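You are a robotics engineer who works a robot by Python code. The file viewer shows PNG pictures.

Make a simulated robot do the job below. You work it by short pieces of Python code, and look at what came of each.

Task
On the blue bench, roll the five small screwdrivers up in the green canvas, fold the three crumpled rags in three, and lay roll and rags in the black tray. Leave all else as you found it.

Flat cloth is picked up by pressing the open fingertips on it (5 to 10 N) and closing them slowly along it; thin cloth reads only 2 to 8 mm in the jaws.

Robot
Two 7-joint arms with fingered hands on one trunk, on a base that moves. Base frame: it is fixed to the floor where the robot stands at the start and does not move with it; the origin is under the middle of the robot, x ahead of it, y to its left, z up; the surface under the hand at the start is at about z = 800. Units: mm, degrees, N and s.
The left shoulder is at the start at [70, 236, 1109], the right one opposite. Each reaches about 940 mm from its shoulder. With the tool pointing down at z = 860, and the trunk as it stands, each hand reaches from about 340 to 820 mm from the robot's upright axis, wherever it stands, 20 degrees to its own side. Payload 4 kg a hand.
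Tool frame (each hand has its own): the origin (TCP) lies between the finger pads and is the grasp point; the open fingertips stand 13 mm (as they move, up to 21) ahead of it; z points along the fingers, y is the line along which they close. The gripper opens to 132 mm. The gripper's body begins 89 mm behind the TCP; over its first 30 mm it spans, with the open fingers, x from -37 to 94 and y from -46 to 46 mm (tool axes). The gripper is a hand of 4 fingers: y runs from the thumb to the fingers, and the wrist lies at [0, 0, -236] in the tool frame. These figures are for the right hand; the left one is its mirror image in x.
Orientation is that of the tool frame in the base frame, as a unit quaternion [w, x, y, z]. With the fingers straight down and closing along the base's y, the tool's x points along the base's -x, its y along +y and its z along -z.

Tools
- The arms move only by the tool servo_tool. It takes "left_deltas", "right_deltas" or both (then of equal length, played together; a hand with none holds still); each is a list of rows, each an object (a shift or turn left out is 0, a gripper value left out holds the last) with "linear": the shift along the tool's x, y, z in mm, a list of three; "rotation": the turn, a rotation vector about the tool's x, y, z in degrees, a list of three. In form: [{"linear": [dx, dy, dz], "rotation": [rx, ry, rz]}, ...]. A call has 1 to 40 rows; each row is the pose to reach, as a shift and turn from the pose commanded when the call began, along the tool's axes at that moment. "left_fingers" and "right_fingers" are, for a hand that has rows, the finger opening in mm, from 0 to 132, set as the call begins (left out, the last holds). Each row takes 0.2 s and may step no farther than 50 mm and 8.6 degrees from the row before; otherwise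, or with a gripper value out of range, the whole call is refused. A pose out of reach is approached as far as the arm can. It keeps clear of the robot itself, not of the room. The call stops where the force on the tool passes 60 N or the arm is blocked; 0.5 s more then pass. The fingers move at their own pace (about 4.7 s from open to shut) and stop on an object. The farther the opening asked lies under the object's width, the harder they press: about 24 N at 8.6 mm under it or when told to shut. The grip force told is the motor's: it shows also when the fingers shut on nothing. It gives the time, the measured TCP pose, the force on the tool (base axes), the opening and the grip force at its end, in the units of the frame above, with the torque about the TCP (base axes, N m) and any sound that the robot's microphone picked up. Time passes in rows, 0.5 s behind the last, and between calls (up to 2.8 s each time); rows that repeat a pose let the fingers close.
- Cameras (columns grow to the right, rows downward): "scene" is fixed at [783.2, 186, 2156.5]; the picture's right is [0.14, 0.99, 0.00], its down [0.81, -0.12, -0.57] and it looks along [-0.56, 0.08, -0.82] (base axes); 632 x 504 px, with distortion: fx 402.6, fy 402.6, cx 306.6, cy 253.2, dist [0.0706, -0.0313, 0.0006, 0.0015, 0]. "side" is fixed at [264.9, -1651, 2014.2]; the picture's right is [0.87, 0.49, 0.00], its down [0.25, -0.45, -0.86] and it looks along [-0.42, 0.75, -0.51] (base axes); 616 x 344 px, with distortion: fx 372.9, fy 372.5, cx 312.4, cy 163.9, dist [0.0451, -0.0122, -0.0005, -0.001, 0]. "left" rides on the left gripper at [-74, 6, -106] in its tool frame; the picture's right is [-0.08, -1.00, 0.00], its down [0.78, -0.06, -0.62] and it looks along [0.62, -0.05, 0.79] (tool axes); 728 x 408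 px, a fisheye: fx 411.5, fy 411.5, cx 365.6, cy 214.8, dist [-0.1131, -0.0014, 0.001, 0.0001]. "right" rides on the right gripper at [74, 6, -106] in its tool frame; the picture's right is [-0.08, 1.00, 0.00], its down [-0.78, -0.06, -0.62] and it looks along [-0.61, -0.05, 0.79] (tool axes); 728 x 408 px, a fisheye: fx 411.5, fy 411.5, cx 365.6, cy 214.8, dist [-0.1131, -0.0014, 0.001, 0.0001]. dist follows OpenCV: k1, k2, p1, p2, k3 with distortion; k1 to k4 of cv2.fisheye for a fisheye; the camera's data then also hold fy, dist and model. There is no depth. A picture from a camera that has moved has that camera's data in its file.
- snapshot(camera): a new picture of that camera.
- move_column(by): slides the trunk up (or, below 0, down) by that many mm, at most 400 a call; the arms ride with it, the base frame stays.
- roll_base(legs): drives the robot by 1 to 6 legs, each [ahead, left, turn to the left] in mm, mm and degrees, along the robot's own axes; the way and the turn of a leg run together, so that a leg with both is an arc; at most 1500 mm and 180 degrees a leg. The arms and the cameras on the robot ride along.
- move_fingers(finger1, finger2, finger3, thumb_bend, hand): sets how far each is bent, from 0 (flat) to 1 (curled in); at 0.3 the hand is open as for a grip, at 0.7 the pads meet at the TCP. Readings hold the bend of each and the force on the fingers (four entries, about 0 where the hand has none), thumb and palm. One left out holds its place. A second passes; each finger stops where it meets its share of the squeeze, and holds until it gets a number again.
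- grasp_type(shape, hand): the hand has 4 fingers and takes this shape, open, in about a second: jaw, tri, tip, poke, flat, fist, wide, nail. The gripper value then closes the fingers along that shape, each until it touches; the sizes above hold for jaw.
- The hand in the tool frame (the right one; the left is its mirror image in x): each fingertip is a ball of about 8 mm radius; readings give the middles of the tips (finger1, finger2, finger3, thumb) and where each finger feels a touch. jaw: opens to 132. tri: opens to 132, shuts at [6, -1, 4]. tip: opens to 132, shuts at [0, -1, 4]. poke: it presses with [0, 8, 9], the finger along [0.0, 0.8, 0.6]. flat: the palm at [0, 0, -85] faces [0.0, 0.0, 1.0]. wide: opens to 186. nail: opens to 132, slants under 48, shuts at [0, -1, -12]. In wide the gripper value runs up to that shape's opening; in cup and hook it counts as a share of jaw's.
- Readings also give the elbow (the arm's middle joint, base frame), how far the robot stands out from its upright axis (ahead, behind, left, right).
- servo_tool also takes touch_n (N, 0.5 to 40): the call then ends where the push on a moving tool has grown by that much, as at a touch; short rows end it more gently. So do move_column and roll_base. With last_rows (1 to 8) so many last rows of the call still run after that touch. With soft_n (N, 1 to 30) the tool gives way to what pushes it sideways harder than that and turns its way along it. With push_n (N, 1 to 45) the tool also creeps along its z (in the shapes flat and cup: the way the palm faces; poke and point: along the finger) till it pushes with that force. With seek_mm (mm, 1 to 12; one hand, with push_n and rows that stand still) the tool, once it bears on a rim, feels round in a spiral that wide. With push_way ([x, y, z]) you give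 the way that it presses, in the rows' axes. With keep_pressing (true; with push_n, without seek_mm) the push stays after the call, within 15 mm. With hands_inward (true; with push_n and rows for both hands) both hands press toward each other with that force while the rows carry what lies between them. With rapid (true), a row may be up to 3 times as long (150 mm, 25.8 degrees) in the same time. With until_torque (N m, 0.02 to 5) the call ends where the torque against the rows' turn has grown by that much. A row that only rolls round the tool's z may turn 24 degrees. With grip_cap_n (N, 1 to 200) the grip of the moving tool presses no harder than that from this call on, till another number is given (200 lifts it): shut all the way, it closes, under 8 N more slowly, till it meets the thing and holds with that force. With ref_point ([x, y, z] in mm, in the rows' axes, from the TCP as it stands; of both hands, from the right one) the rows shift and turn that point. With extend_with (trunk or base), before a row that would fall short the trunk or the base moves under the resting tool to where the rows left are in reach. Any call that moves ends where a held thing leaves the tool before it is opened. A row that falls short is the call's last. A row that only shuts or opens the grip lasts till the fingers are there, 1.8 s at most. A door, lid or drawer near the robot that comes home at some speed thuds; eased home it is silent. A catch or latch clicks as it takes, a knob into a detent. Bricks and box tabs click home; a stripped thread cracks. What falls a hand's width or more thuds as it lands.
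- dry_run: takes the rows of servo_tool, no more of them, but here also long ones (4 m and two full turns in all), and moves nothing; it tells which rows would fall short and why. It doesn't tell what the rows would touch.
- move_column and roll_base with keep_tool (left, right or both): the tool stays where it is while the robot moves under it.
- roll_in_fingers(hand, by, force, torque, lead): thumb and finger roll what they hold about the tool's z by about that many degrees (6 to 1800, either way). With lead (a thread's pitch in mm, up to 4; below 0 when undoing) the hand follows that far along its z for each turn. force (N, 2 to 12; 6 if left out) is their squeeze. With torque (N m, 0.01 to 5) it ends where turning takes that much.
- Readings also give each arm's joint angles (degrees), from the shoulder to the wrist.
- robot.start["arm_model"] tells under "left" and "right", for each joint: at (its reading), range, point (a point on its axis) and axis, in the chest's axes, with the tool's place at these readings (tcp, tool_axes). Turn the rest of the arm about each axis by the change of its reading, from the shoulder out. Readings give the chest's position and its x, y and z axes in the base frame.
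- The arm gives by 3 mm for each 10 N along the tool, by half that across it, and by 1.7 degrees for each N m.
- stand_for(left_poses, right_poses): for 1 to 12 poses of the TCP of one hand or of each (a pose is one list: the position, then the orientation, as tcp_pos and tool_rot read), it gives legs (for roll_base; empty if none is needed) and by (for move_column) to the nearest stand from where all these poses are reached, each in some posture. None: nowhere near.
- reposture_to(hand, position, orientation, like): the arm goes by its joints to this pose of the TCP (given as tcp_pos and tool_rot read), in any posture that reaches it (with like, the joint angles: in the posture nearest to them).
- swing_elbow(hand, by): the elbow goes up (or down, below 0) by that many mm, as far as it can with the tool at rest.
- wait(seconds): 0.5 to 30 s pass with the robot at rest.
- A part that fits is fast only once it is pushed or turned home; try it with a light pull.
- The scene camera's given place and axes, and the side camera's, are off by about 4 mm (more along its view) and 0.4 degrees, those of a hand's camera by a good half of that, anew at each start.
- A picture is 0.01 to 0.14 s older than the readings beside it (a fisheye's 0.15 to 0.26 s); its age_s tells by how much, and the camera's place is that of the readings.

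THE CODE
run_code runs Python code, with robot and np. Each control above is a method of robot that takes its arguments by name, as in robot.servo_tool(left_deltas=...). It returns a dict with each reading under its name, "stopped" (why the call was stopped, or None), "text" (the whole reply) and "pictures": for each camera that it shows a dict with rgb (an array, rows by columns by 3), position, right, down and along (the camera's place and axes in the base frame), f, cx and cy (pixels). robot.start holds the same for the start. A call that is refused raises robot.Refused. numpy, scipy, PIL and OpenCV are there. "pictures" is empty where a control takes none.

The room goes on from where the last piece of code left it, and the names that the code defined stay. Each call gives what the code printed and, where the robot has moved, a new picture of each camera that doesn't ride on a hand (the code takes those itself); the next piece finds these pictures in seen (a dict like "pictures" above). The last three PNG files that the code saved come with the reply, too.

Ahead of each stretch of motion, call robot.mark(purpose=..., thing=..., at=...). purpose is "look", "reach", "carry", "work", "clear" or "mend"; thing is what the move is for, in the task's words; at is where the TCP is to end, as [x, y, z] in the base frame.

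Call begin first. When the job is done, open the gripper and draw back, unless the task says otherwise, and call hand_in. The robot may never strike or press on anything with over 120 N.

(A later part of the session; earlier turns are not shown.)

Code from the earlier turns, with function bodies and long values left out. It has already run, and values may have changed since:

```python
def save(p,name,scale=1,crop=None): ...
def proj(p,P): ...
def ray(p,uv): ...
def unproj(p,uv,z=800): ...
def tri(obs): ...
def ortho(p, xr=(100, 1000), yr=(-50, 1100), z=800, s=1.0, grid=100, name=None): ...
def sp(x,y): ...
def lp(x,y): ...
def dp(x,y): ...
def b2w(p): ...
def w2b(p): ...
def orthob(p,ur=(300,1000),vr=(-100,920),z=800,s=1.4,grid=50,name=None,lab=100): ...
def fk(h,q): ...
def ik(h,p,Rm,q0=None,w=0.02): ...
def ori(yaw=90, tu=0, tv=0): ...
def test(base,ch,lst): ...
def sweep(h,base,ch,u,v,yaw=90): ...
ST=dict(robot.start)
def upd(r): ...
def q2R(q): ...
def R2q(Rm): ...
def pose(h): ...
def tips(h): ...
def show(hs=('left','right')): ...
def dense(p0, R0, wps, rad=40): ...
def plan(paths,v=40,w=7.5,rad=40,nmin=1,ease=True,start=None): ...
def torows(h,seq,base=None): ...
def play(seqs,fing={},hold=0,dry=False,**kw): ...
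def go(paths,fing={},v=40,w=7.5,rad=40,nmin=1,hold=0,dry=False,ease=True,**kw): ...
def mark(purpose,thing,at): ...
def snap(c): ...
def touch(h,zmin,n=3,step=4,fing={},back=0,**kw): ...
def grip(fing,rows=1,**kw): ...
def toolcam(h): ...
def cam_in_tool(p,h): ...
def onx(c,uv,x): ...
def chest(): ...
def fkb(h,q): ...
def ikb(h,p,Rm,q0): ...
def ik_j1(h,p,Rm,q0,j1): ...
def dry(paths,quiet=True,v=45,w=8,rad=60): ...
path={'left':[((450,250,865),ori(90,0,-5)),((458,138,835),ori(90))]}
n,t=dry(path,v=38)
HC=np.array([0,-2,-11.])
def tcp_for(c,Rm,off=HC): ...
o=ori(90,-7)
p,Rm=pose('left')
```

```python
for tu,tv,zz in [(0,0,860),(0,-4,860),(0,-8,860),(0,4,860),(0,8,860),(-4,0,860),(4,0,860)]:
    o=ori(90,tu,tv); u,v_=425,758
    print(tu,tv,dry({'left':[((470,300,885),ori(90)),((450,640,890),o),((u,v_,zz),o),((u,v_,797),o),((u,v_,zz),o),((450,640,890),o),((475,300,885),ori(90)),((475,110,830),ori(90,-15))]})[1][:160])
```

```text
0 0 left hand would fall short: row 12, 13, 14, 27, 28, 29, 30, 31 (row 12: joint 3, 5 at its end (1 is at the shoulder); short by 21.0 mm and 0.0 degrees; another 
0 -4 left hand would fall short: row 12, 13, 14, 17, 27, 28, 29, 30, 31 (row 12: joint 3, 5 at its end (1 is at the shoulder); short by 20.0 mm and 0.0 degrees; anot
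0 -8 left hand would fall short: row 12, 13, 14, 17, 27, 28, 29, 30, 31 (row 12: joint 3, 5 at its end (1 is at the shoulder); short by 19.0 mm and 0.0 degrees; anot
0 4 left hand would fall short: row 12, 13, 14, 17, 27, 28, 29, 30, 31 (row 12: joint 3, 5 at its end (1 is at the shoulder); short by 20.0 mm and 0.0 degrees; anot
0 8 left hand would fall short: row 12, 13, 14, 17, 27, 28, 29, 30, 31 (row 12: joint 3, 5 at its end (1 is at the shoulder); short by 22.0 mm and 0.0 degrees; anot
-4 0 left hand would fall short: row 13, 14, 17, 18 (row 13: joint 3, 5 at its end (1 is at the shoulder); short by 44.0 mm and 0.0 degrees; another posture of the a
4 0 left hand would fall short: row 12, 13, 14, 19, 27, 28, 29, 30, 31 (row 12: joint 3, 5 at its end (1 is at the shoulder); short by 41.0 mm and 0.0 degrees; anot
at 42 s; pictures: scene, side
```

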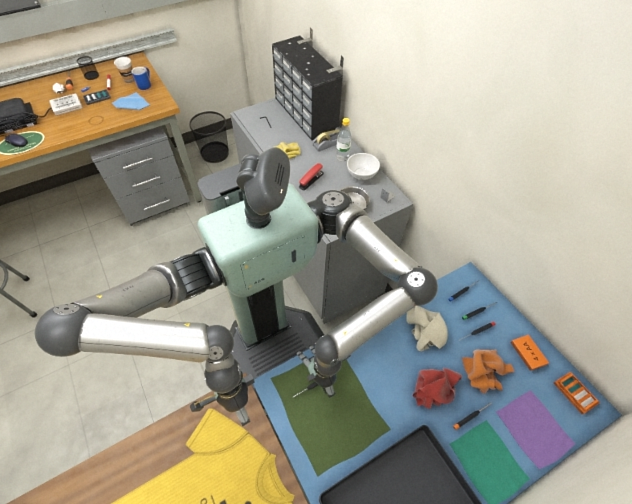

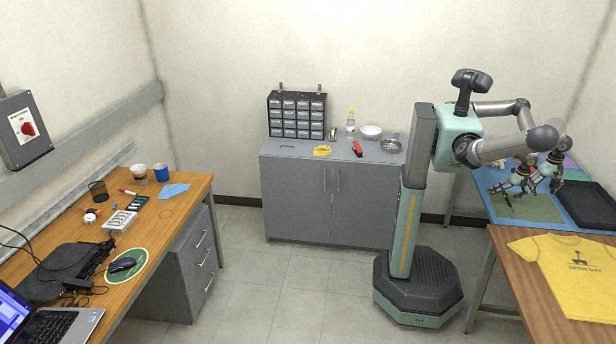

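```python
u,v_=425,758
for dz in (0,50,100):
  for tu,tv in [(0,-15),(0,-30),(15,-15),(15,-30),(25,0),(25,-20),(-15,-20)]:
    o=ori(90,tu,tv); o2=ori(90,tu/2,tv/2); d=np.array([0,0,dz])
    A=np.array
    print(dz,tu,tv,dry({'left':[(A((430,350,880))-d,o),(A((420,640,890))-d,o),(A((u,v_,850))-d,o2),(A((u,v_,815))-d,ori(90)),(A((u,v_,797))-d,ori(90)),(A((u,v_,825))-d,ori(90)),(A((420,700,885))-d,o),(A((440,400,885))-d,o),(A((475,110,830))-d,ori(90,-15))]},rad=30)[1][:110])
```

```text
0 0 -15 every row is in reach
0 0 -30 every row is in reach
0 15 -15 left hand would fall short: row 5 (row 5: joint 4 at its end (1 is at the shoulder); short by 20.0 mm and 3.0 
0 15 -30 every row is in reach
0 25 0 left hand would fall short: row 4, 5, 6, 7, 8, 9, 10, 11, 12, 13, 24, 25, 26, 27, 28, 29, 30 (row 4: joint 4, 
0 25 -20 left hand would fall short: row 4, 5, 6, 7, 8, 9, 29 (row 4: joint 4 at its end (1 is at the shoulder); short 
0 -15 -20 left hand would fall short: row 11, 12, 13, 19, 20, 21 (row 11: joint 3, 5 at its end (1 is at the shoulder); 
50 0 -15 every row is in reach
50 0 -30 every row is in reach
50 15 -15 every row is in reach
50 15 -30 every row is in reach
50 25 0 left hand would fall short: row 5, 6, 7, 8, 9, 26 (row 5: joint 4, 5 at its end (1 is at the shoulder); short 
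50 25 -20 every row is in reach
50 -15 -20 every row is in reach
100 0 -15 every row is in reach
100 0 -30 every row is in reach
100 15 -15 every row is in reach
100 15 -30 every row is in reach
100 25 0 every row is in reach
100 25 -20 every row is in reach
100 -15 -20 every row is in reach
at 42 s; pictures: scene, side
```

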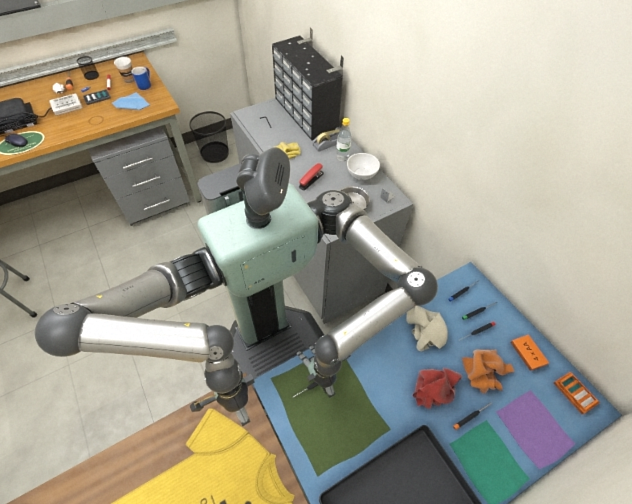

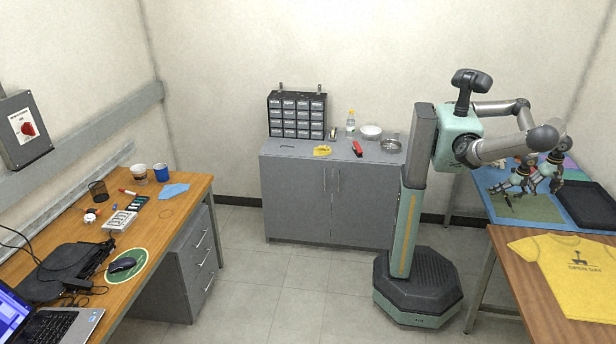

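```python
mark('reach','small screwdriver (blue cap)',(423,762,797))
o=ori(91,3,-22)
go({'left':[((430,350,885),o),((415,640,895),o),((423,758,850),ori(94,1,-9)),((423,760,826),ori(94))]},rad=50,v=42); show('left')
L5=snap('left'); save(L5,'l.png',1)
orthob(L5,ur=(370,600),vr=(660,880),z=806,s=4,name='o2.png',grid=10);
```

```text
t 47.1 stopped: None
left [424.8 759.9 825.5] z [ 0. -0. -1.] y [-1.   -0.07 -0.  ] F [ 0.4  0.2 -0.3] w 23.9 gf 0.2 ff [0.1, 0.0, 0.0, 0.0, 0.0, 0.0] q [96, 91, -108, 89, -77, 0, -89]
at 47 s; pictures: scene, side, l.png, o2.png
```

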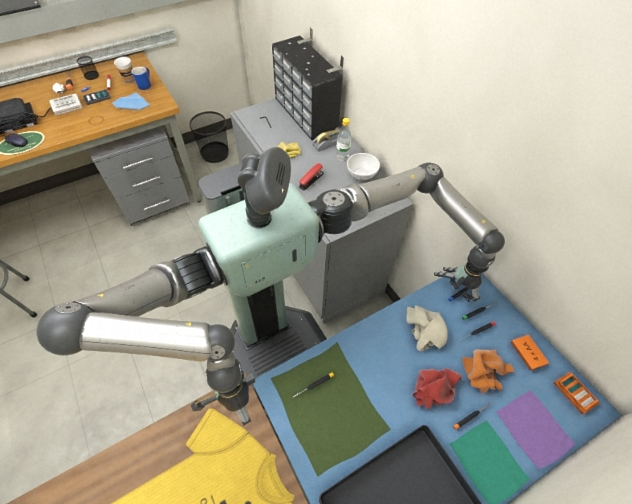

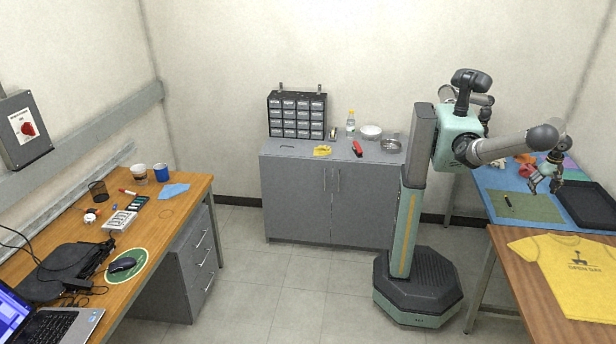

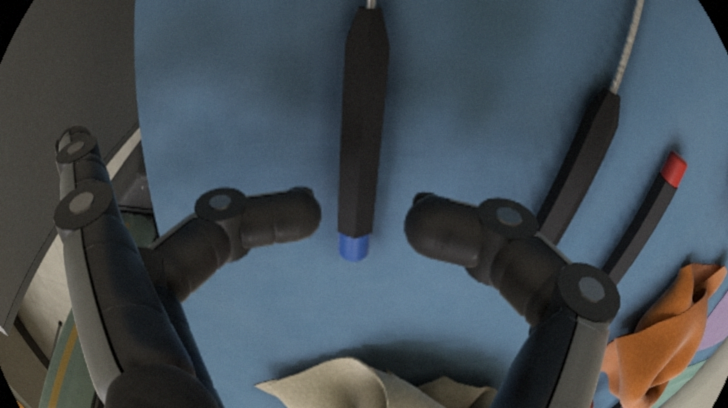

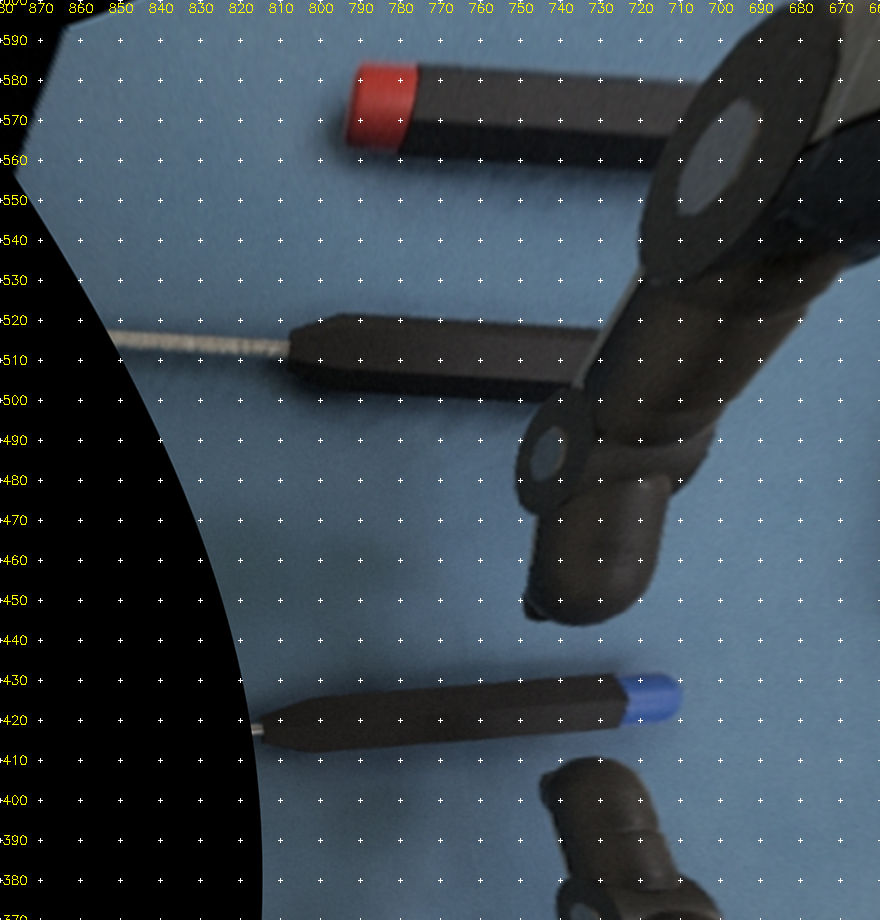

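```python
def nailpick(c,yaw,tu=0,tv=0):
    o=ori(yaw,tu,tv)
    go({'left':[(tcp_for((c[0],c[1],815),o,np.array([0,-1,-11.])),o)]},fing={'left':24})
    touch('left',788,n=2.5,step=3); show('left')
    grip({'left':0},rows=5,grip_cap_n=5,push_n=3); show('left'); print(ST['left_fingertips'],ST['left_touch'])
def naillift(h=32):
    p,Rm=pose('left'); go({'left':[(p+[0,0,h],Rm)]},v=8,ease=False); show('left'); print(ST['left_fingertips'],ST['left_touch'])
nailpick((421.8,763),94.5)
if 9<ST['left_gripper_width']<16:
    mark('carry','small screwdriver (blue cap)',(475,112,805)); naillift()
save(snap('left'),'l.png',1)
```

```text
STOP: stopped in row 5 (left hand): the force on the tool changed by as much as was asked; the commanded pose now lies on the row's line, as far along as the tool got
t 49.2 stopped: stopped in row 5 (left hand): the force on the tool changed by as much as was asked; the commanded pose now lies on the row's line, as far along as the tool got
left [421.  762.7 796.6] z [-0. -0. -1.] y [-1.   -0.08  0.  ] F [-0.1  0.   1.5] w 24.3 gf 0.0 ff [0.1, 1.0, 0.0, 0.0, 0.2, 0.0] q [92, 90, -110, 87, -72, 1, -88]
t 51.2 stopped: None
left [418.5 762.8 796.7] z [-0.02  0.   -1.  ] y [-1.   -0.08  0.02] F [-5.2 -0.2  4.8] w 11.4 gf 4.7 ff [4.1, 3.9, 3.0, 0.0, 3.7, 0.0] q [92, 90, -110, 87, -73, 1, -88]
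[[-23.2, 91.9, -3.0], [0.4, 11.9, -11.5], [22.6, 94.2, -5.2], [-0.3, -16.4, -13.7]] [[-23.1, 84.9, -2.3], [0.2, 6.6, -10.3], [22.2, 88.1, -1.6], [0.2, -9.0, -9.2]]
t 52.7 stopped: None
left [420.7 762.9 827.2] z [-0. -0. -1.] y [-1.   -0.08  0.  ] F [ 0.4 -0.3  0. ] w 10.6 gf 5.2 ff [0.0, 4.1, 0.1, 0.0, 3.7, 0.0] q [94, 92, -106, 88, -78, 0, -89]
[[-22.9, 89.0, -1.1], [0.4, 11.9, -11.5], [22.9, 82.6, 1.0], [-0.4, -15.5, -13.8]] [None, [-0.1, 5.8, -9.7], None, [-0.4, -9.3, -9.9]]
at 53 s; pictures: scene, side, l.png
```

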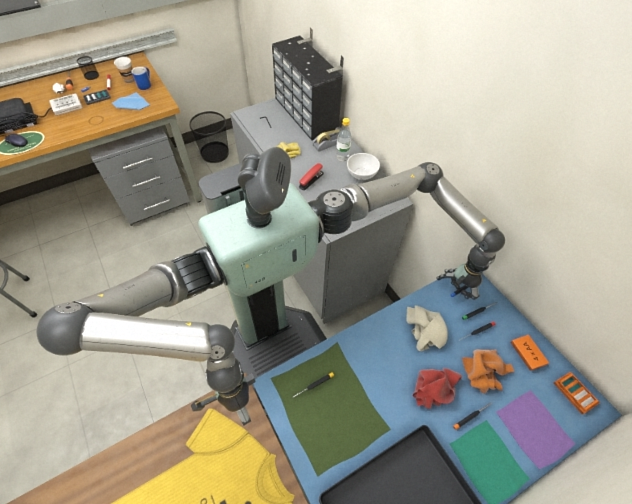

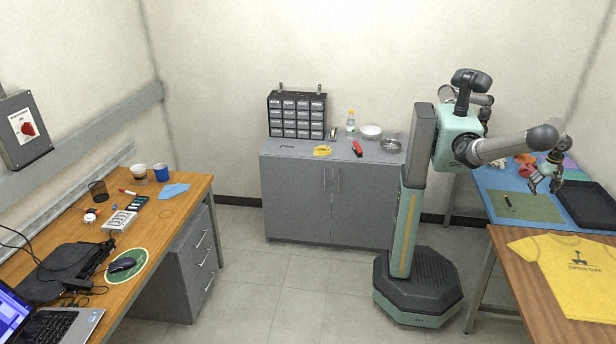

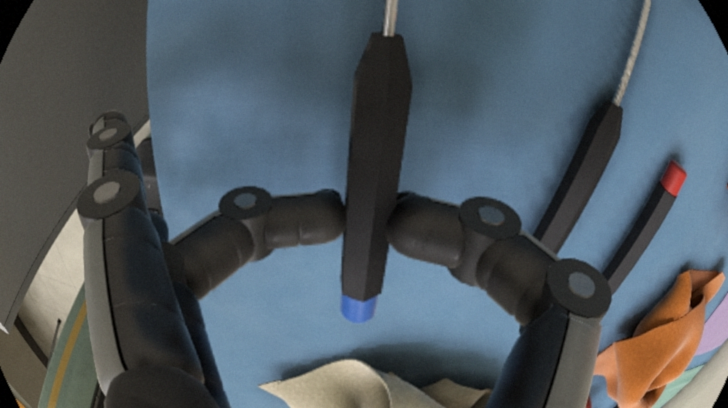

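```python
o=ori(91,3,-22); oP=ori(90,-18)
path={'left':[((418,700,895),o),((410,560,900),o),((440,380,890),ori(90,0,-18)),(tcp_for((474,112,845),oP),oP)]}
n,t=dry(path,v=40,rad=50); print(t)
if 'every' in t:
    go(path,v=40,rad=50); show('left')
    L5=snap('left'); save(L5,'l.png',1)
    orthob(L5,ur=(400,540),vr=(0,230),z=806,s=5,name='o2.png',grid=10);
```

```text
every row is in reach
t 57.9 stopped: None
left [466.5 111.5 832.8] z [-0.3   0.01 -0.95] y [-0.95  0.    0.3 ] F [ 0.3 -0.2  0.3] w 10.6 gf 5.3 ff [0.1, 4.0, 0.1, 0.0, 3.8, 0.0] q [97, 5, -112, 93, -69, 23, -3]
at 58 s; pictures: scene, side, l.png, o2.png
```

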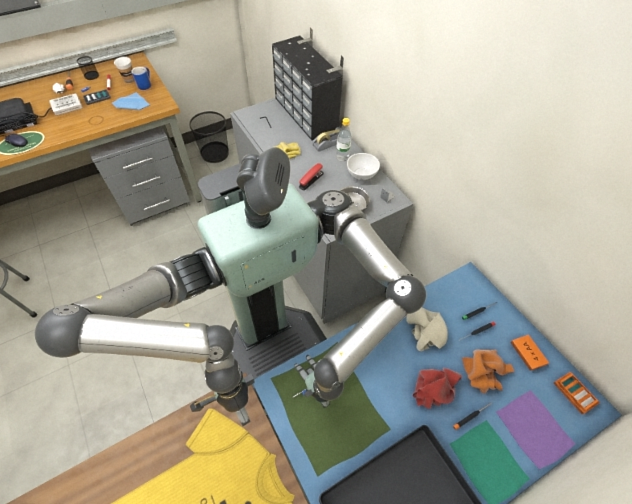

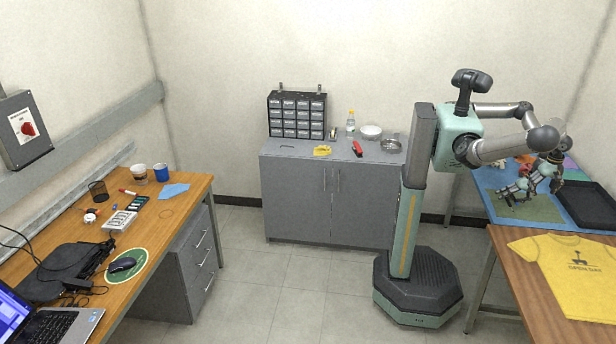

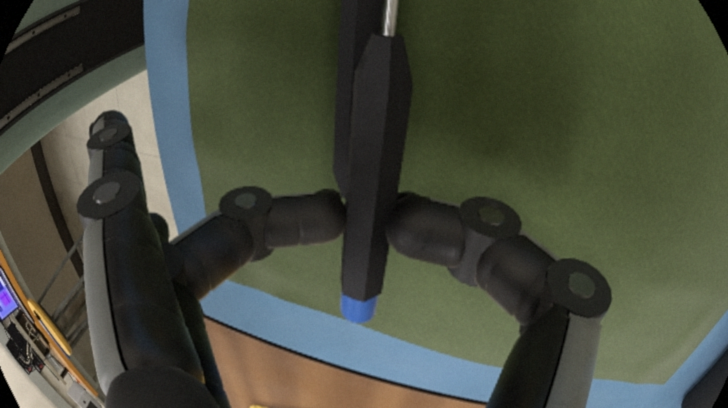

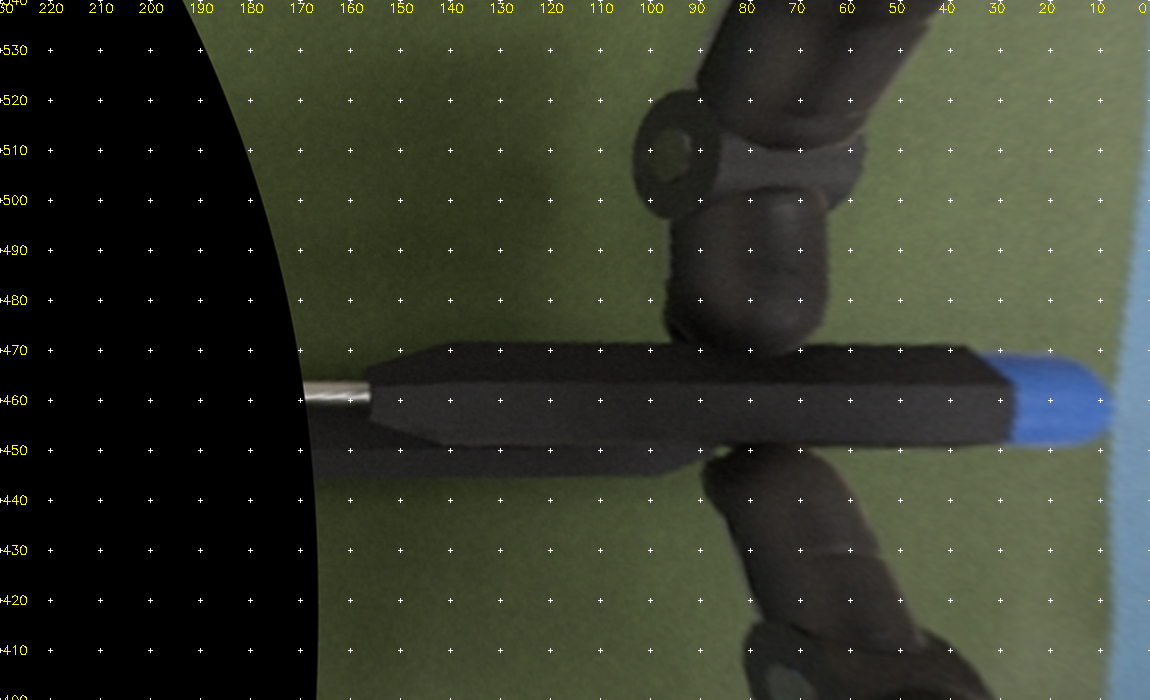

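```python
def nailplace(c,o,name,up=45):
    go({'left':[(tcp_for(c,o),o)]},v=14); show('left'); print(tips('left').round(1))
    p,Rm=pose('left'); mark('clear',name,p+[0,0,up])
    play({'left':[(p,Rm)]*2+[(p+[0,0,1],Rm),(p+[0,0,8],Rm),(p+[0,0,up*.6],Rm),(p+[0,0,up],Rm)]},fing={'left':24}); show('left')
nailplace((469,112,816.5),oP,'small screwdriver (blue cap)')
L5=snap('left'); save(L5,'l.png',1)
orthob(L5,ur=(400,540),vr=(0,230),z=806,s=5,name='o2.png',grid=10);
```

```text
t 59.1 stopped: None
left [464.  111.9 807.7] z [-0.3   0.01 -0.95] y [-0.95  0.    0.3 ] F [ 0.3 -0.8  1.7] w 11.0 gf 5.0 ff [0.0, 5.8, 0.0, 0.0, 3.9, 0.1] q [94, 4, -114, 92, -67, 21, -3]
[[379.6 135.1 836. ]
 [456.1 111.5 822.3]
 [384.9  89.3 831.8]
 [482.9 112.2 816.1]]
t 61.9 stopped: None
left [463.4 111.9 851.8] z [-0.31 -0.   -0.95] y [-0.95  0.    0.31] F [ 0.6 -0.1  0.1] w 24.7 gf 0.1 ff [0.0, 0.1, 0.1, 0.0, 0.0, 0.0] q [98, 6, -110, 95, -70, 24, -2]
at 62 s; pictures: scene, side, l.png, o2.png
```

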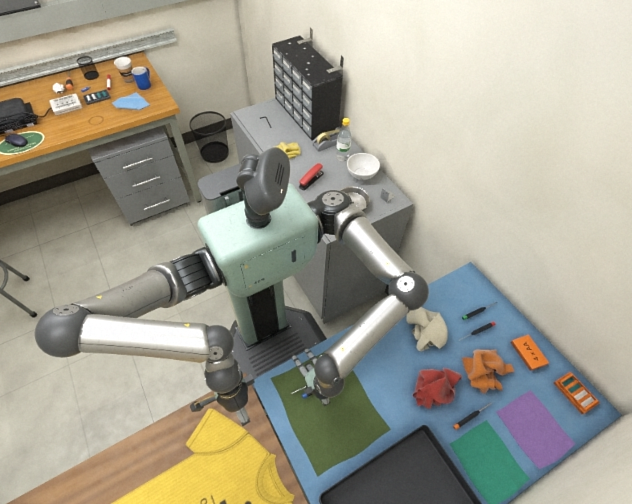

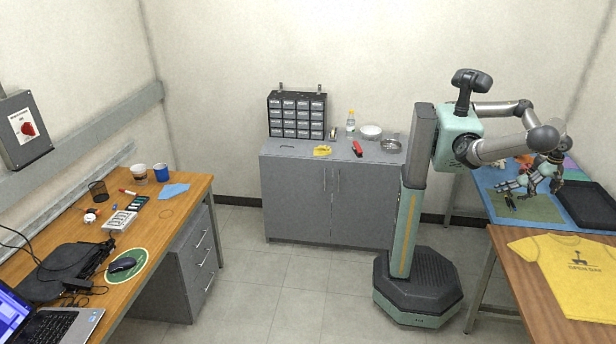

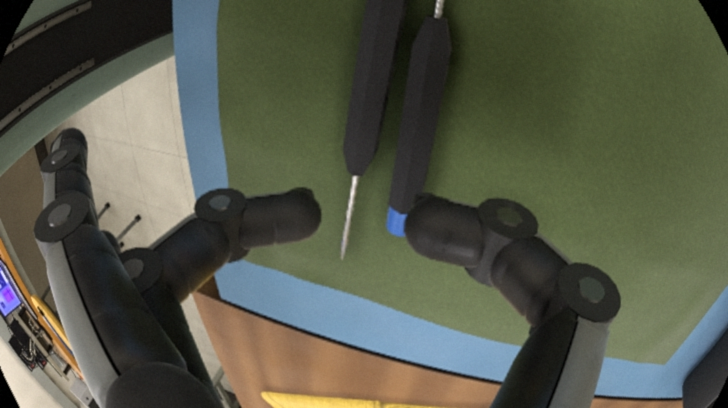

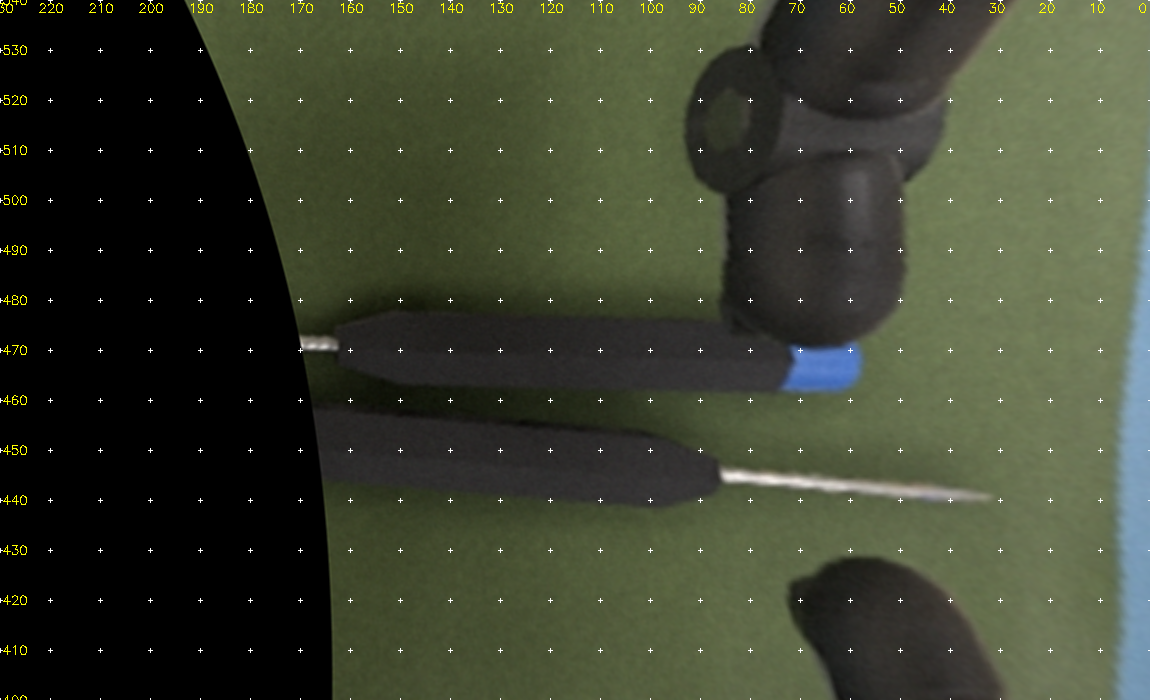

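```python
mark('reach','small screwdriver (green cap)',(510,757,797))
out=[((475,350,890),ori(89,0,-8)),((505,680,895),ori(88,0,-5)),((510,756,850),ori(87)),((510,756,828),ori(87))]
print(dry({'left':out+[((510,757,797),ori(87)),((510,757,830),ori(87)),((505,690,895),ori(88,0,-5)),((480,350,890),ori(89,0,-8)),((480,112,830),ori(90,-18))]},rad=50))
go({'left':out},rad=60,v=42); show('left')
L5=snap('left'); save(L5,'l.png',1)
orthob(L5,ur=(440,640),vr=(660,880),z=806,s=4,name='o2.png',grid=10);
```

```text
(32, 'every row is in reach')
t 66.6 stopped: None
left [506.8 756.9 830.5] z [-0.  0. -1.] y [-1.    0.05  0.  ] F [ 0.2 -0.7  0.3] w 24.7 gf 0.1 ff [0.0, 0.0, 0.0, 0.0, 0.0, 0.0] q [111, 75, -131, 76, -71, 10, -92]
at 67 s; pictures: scene, side, l.png, o2.png
```

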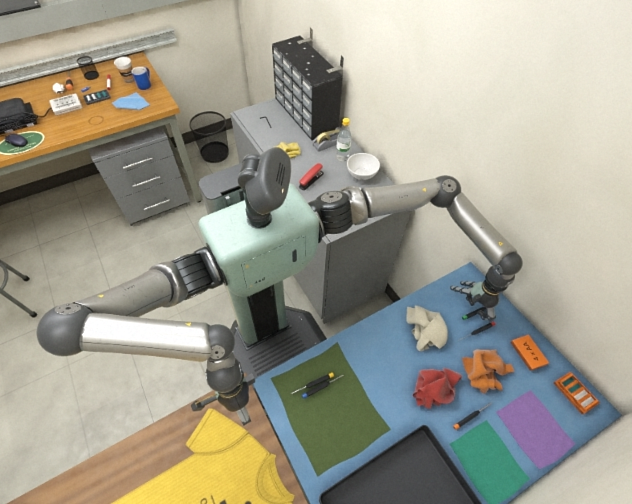

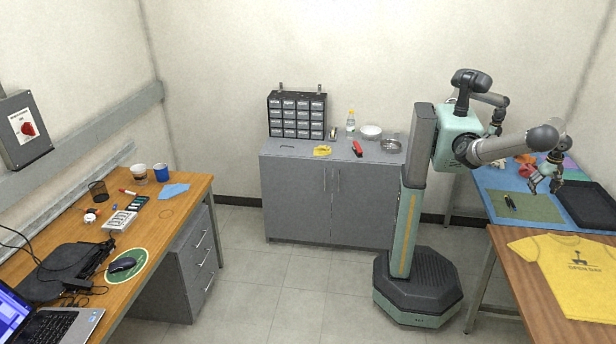

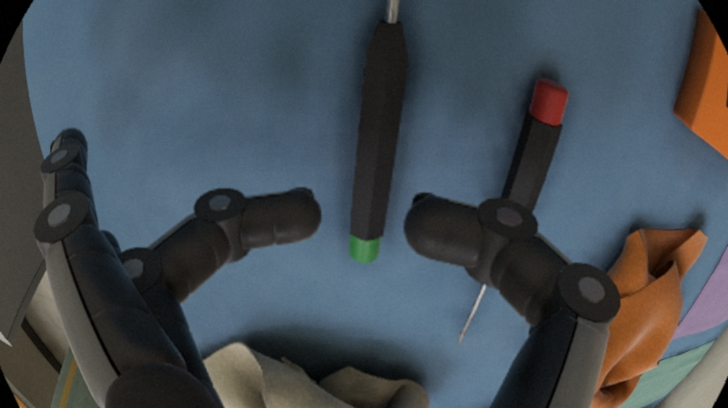

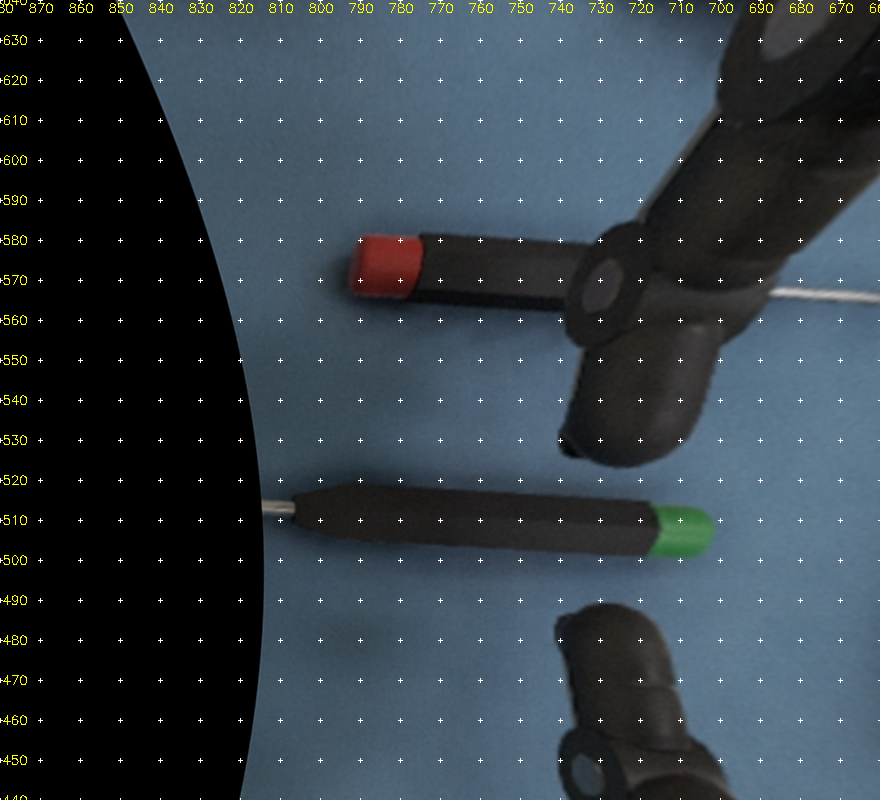

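```python
nailpick((510.2,755),86.8)
if 9<ST['left_gripper_width']<16:
    mark('carry','small screwdriver (green cap)',(486,112,805)); naillift()
save(snap('left'),'l.png',1)
```

```text
STOP: stopped in row 5 (left hand): the force on the tool changed by as much as was asked; the commanded pose now lies on the row's line, as far along as the tool got
t 68.6 stopped: stopped in row 5 (left hand): the force on the tool changed by as much as was asked; the commanded pose now lies on the row's line, as far along as the tool got
left [509.4 754.8 796.4] z [-0.  0. -1.] y [-1.    0.05  0.  ] F [-0.2 -0.2  2.2] w 24.7 gf 0.0 ff [0.0, 1.3, 0.0, 0.0, 0.9, 0.1] q [101, 74, -126, 74, -67, 10, -92]
t 70.7 stopped: None
left [508.1 755.  797.4] z [-0.02  0.   -1.  ] y [-1.    0.05  0.02] F [-2.5 -0.4  3.9] w 11.8 gf 5.1 ff [2.1, 3.2, 2.1, 0.0, 3.0, 0.0] q [101, 73, -126, 73, -68, 10, -93]
[[-22.9, 96.7, -7.0], [0.3, 12.2, -12.2], [22.8, 96.8, -7.2], [-0.3, -16.9, -13.1]] [[-23.5, 96.6, -0.7], [-0.1, 6.1, -11.0], [22.6, 96.7, -0.6], [-0.2, -9.1, -10.6]]
t 72.1 stopped: None
left [508.3 754.8 827.9] z [-0.  0. -1.] y [-1.    0.05  0.  ] F [ 0.   0.  -0.7] w 10.3 gf 4.7 ff [0.0, 3.9, 0.0, 0.0, 3.7, 0.1] q [106, 76, -124, 75, -73, 8, -94]
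[[-22.6, 82.0, 0.8], [-0.1, 11.9, -11.1], [23.3, 91.0, -2.9], [-0.3, -16.4, -12.6]] [None, [-0.2, 5.6, -10.1], None, [-0.3, -9.6, -10.1]]
at 72 s; pictures: scene, side, l.png
```

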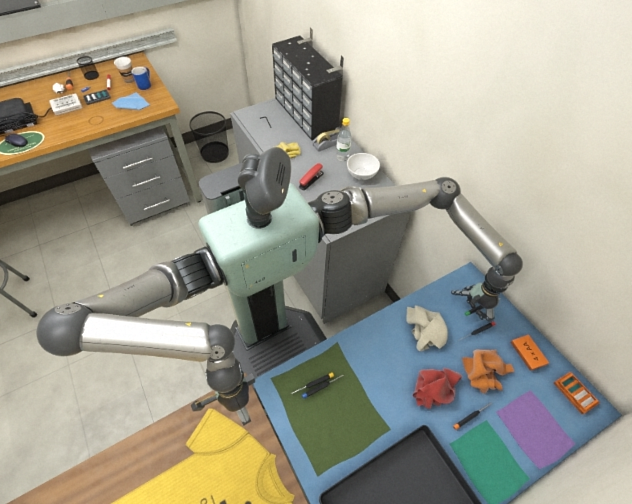

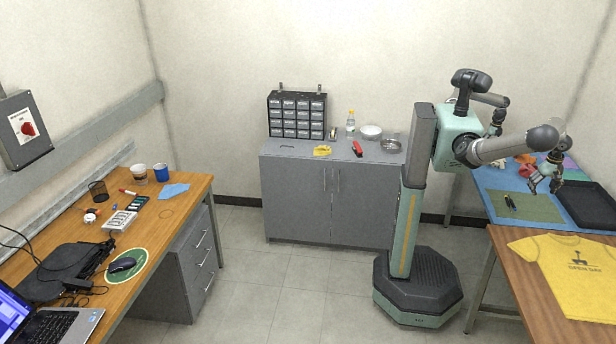

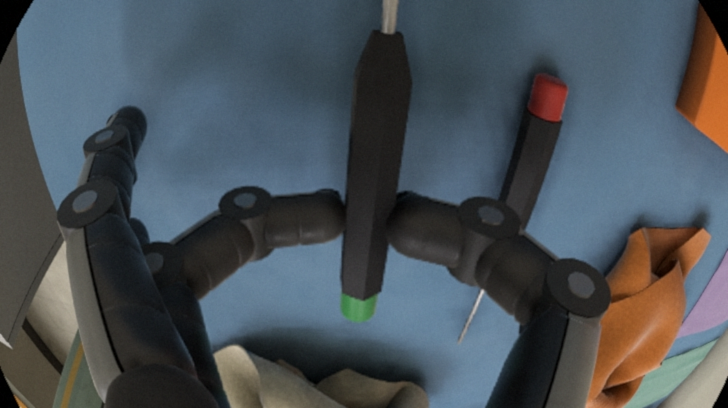

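```python
path={'left':[((505,720,895),ori(88,0,-5)),((495,540,905),ori(89,0,-6)),((484,300,880),ori(90,-8,-4)),(tcp_for((485.5,114,838),oP),oP)]}
n,t=dry(path,v=40,rad=50); print(t)
if 'every' in t:
    go(path,v=42,rad=60); show('left')
    nailplace((485.5,114,819),oP,'small screwdriver (green cap)')
    L5=snap('left'); save(L5,'l.png',1)
    orthob(L5,ur=(400,540),vr=(0,230),z=806,s=5,name='o2.png',grid=10);
```

```text
every row is in reach
t 76.8 stopped: None
left [479.  114.9 827. ] z [-0.31  0.   -0.95] y [-0.95  0.    0.31] F [ 0.3 -0.  -0.9] w 10.3 gf 4.5 ff [0.0, 4.0, 0.0, 0.0, 3.7, 0.0] q [96, 5, -112, 90, -70, 23, -6]
t 77.7 stopped: None
left [479.4 113.6 809.3] z [-0.31  0.   -0.95] y [-0.95  0.    0.31] F [ 0.3 -0.2 -0.6] w 10.3 gf 5.3 ff [0.0, 3.9, 0.0, 0.0, 3.6, 0.1] q [94, 4, -113, 88, -70, 22, -7]
[[401.1 136.3 833.6]
 [471.5 113.7 823.5]
 [393.6  90.4 839.8]
 [498.9 113.9 816.3]]
t 80.4 stopped: None
left [479.9 113.7 854.7] z [-0.31  0.   -0.95] y [-0.95  0.    0.31] F [ 0.4 -0.3 -0.5] w 23.2 gf 0.0 ff [0.2, 0.0, 0.1, 0.0, 0.1, 0.1] q [100, 5, -112, 92, -70, 26, -4]
at 80 s; pictures: scene, side, l.png, o2.png
```

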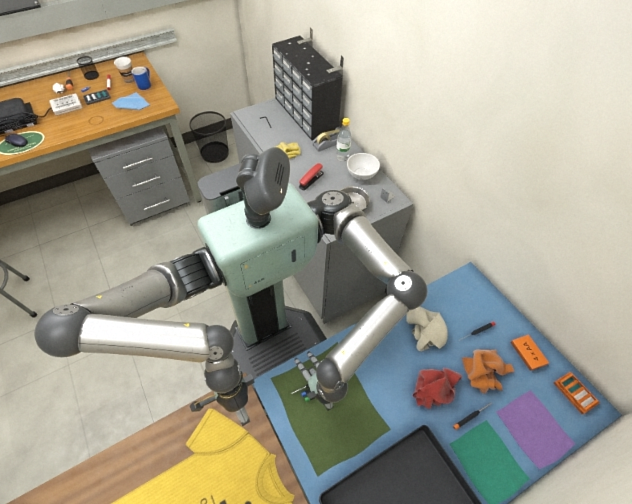

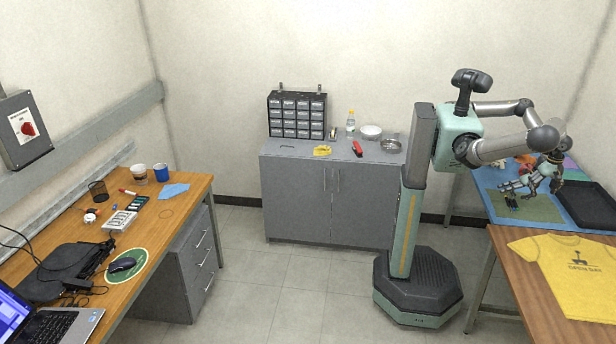

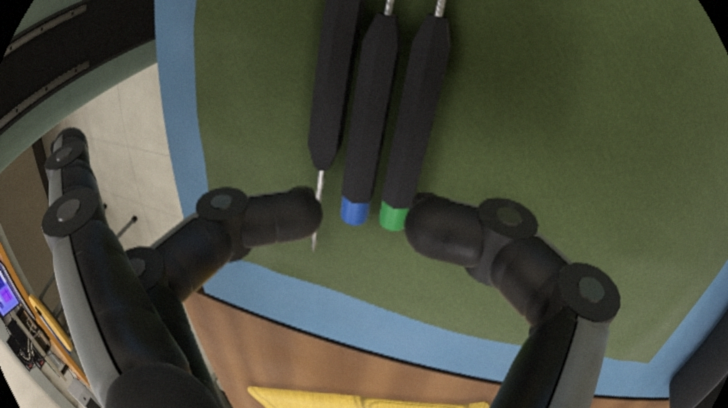

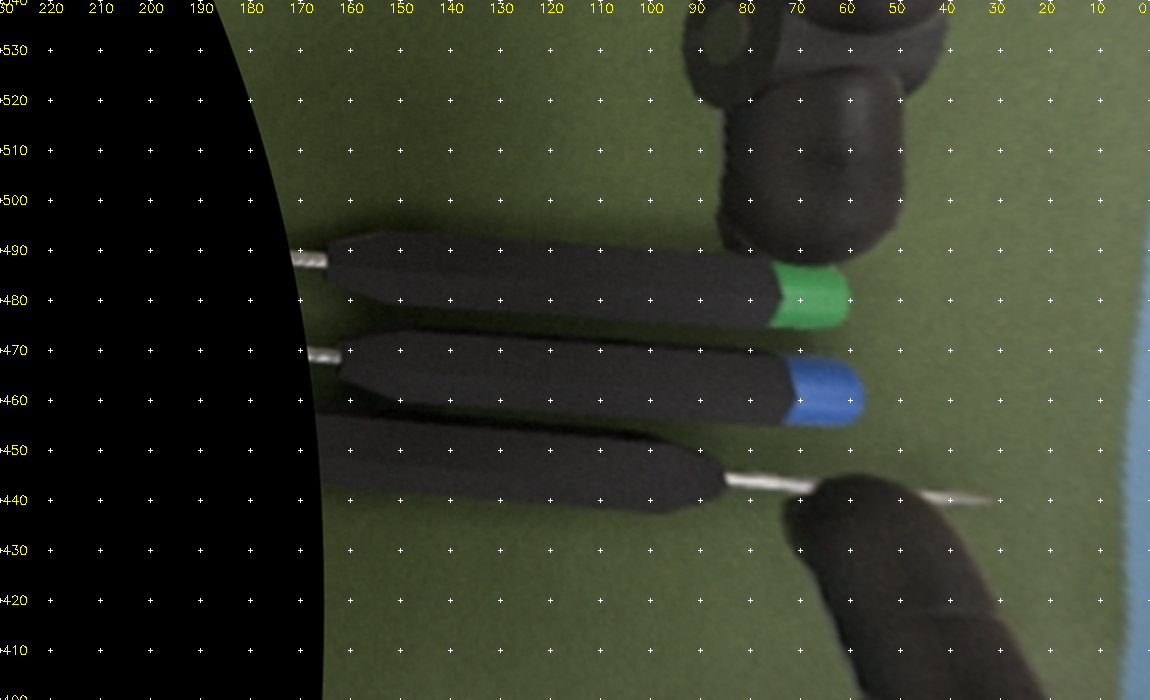

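```python
mark('reach','small screwdriver (red cap)',(570,739,797))
out=[((500,350,890),ori(89,0,-6)),((555,680,900),ori(88,0,-2)),((569.5,739,855),ori(86.5)),((569.5,739,828),ori(86.5))]
n,t=dry({'left':out+[((570,739,797),ori(87)),((570,739,830),ori(87)),((555,700,900),ori(88,0,-2)),((490,350,890),ori(89,0,-6)),((457,138,830),ori(87,-4))]},rad=50); print(t)
if 'every' in t:
    go({'left':out},rad=60,v=42); show('left')
    L5=snap('left'); save(L5,'l.png',1)
    orthob(L5,ur=(500,700),vr=(620,840),z=806,s=4,name='o2.png',grid=10);
```

```text
every row is in reach
t 85.2 stopped: None
left [568.9 739.4 825.6] z [-0. -0. -1.] y [-1.    0.05  0.  ] F [-0.1  0.1 -0.8] w 23.2 gf 0.0 ff [0.1, 0.0, 0.0, 0.0, 0.1, 0.0] q [103, 64, -127, 64, -69, 16, -92]
at 85 s; pictures: scene, side, l.png, o2.png
```

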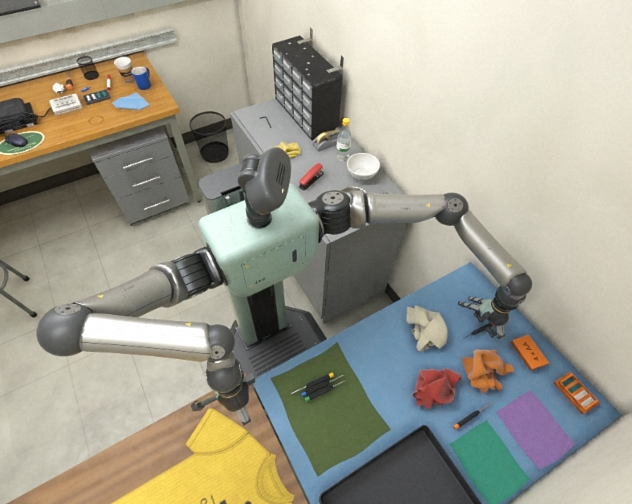

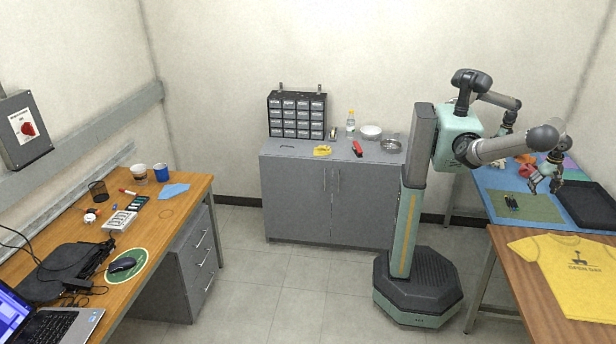

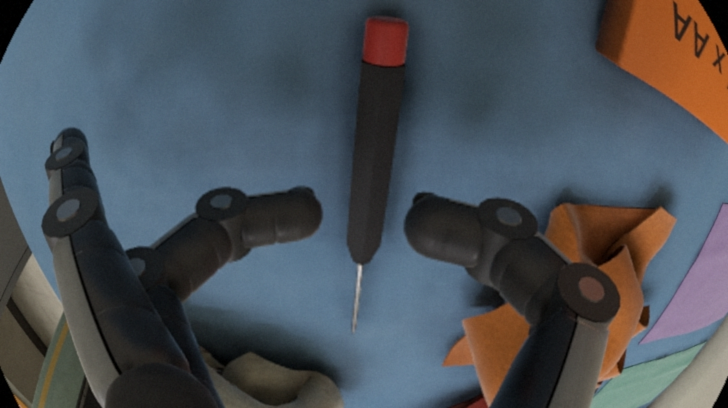

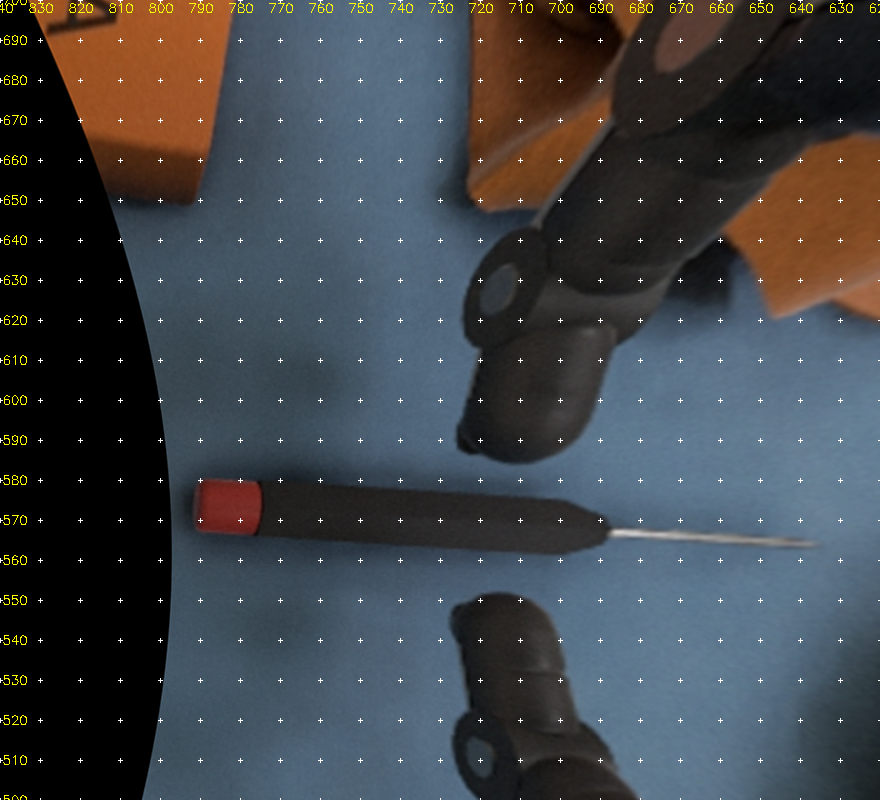

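```python
nailpick((570.3,739),86.7)
if 9<ST['left_gripper_width']<16:
    mark('carry','small screwdriver (red cap)',(457,138,810)); naillift()
save(snap('left'),'l.png',1)
```

```text
STOP: stopped in row 4 (left hand): the force on the tool changed by as much as was asked; the commanded pose now lies on the row's line, as far along as the tool got
t 87.2 stopped: stopped in row 4 (left hand): the force on the tool changed by as much as was asked; the commanded pose now lies on the row's line, as far along as the tool got
left [568.8 738.6 796.6] z [-0.01 -0.   -1.  ] y [-1.    0.06  0.  ] F [ 0.  -0.4  0.4] w 23.9 gf 0.1 ff [0.0, 0.6, 0.0, 0.0, 0.0, 0.1] q [98, 63, -127, 63, -65, 17, -91]
t 89.2 stopped: None
left [566.6 738.6 797.5] z [-0.02  0.   -1.  ] y [-1.    0.06  0.02] F [-3.6  1.4  5.2] w 11.0 gf 4.6 ff [2.7, 3.8, 2.5, 0.0, 3.5, 0.0] q [98, 62, -127, 62, -66, 17, -91]
[[-22.9, 97.4, -7.4], [-0.9, 11.7, -10.7], [23.0, 96.7, -7.8], [-0.6, -16.9, -13.1]] [[-23.3, 96.8, -0.8], [0.6, 6.0, -12.1], [22.8, 97.0, -0.7], [-0.2, -10.0, -10.9]]
t 90.4 stopped: None
left [568.8 738.8 827.8] z [ 0.  0. -1.] y [-1.    0.06  0.  ] F [-0.3 -0.1 -0.3] w 11.0 gf 5.2 ff [0.1, 4.3, 0.0, 0.0, 3.9, 0.0] q [100, 65, -122, 64, -71, 14, -93]
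[[-22.4, 82.7, 0.4], [-0.9, 11.7, -10.7], [23.1, 82.3, 2.3], [0.4, -16.3, -13.2]] [None, [0.2, 6.2, -10.8], None, [0.1, -8.7, -10.0]]
at 90 s; pictures: scene, side, l.png
```

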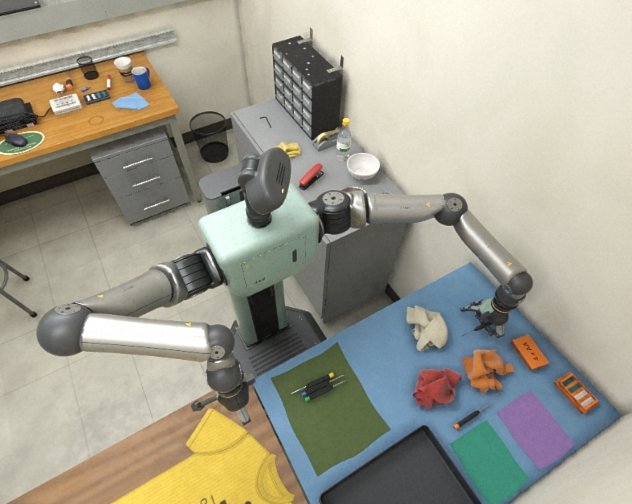

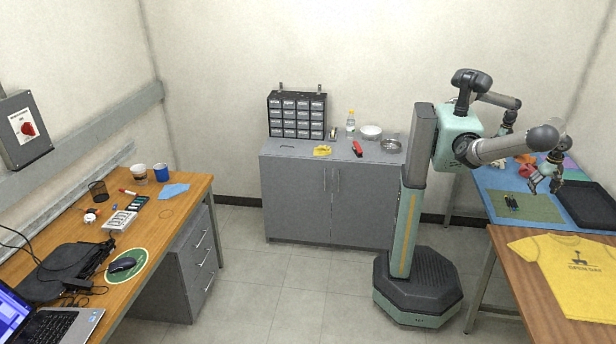

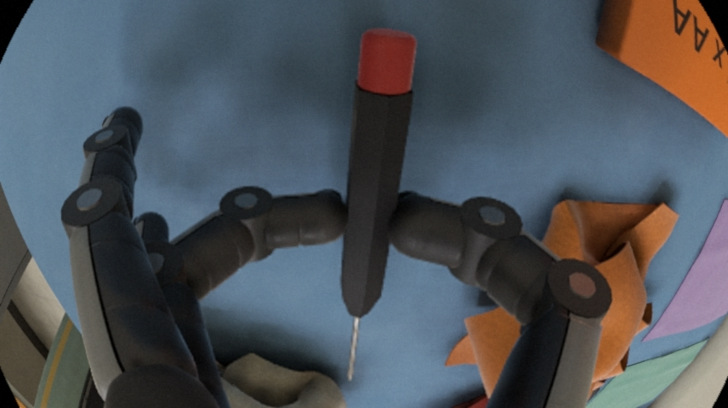

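```python
o4=ori(86.5,-3)
path={'left':[((562,720,900),ori(87,0,-2)),((520,540,910),ori(88,0,-6)),((470,300,885),ori(88,-2,-4)),(tcp_for((458,136,842),o4),o4)]}
n,t=dry(path,v=40,rad=50); print(t)
if 'every' in t:
    go(path,v=42,rad=60); show('left')
    nailplace((458,136,823),o4,'small screwdriver (red cap)')
    L5=snap('left'); save(L5,'l.png',1)
    orthob(L5,ur=(400,540),vr=(0,230),z=808,s=5,name='o2.png',grid=10);
```

```text
every row is in reach
t 95.2 stopped: None
left [455.  136.6 831.3] z [-0.05 -0.   -1.  ] y [-1.    0.06  0.05] F [-0.5  0.5 -0.4] w 9.9 gf 5.2 ff [0.1, 3.4, 0.0, 0.0, 3.2, 0.0] q [97, 11, -109, 111, -71, 3, 5]
t 96.2 stopped: None
left [455.5 135.4 812.7] z [-0.05 -0.   -1.  ] y [-1.    0.06  0.05] F [ 0.4  0.3 -0.6] w 8.7 gf 4.9 ff [0.0, 4.2, 0.1, 0.0, 4.0, 0.0] q [95, 11, -110, 109, -70, 1, 4]
[[374.5 163.4 816.1]
 [444.9 136.  823.6]
 [371.9 117.4 814.8]
 [472.4 133.9 825. ]]
t 98.9 stopped: None
left [455.1 135.4 857.6] z [-0.05 -0.   -1.  ] y [-1.    0.06  0.05] F [ 0.2  0.  -0.1] w 24.7 gf 0.1 ff [0.0, 0.0, 0.0, 0.0, 0.0, 0.1] q [102, 11, -110, 113, -69, 7, 7]
at 99 s; pictures: scene, side, l.png, o2.png
```

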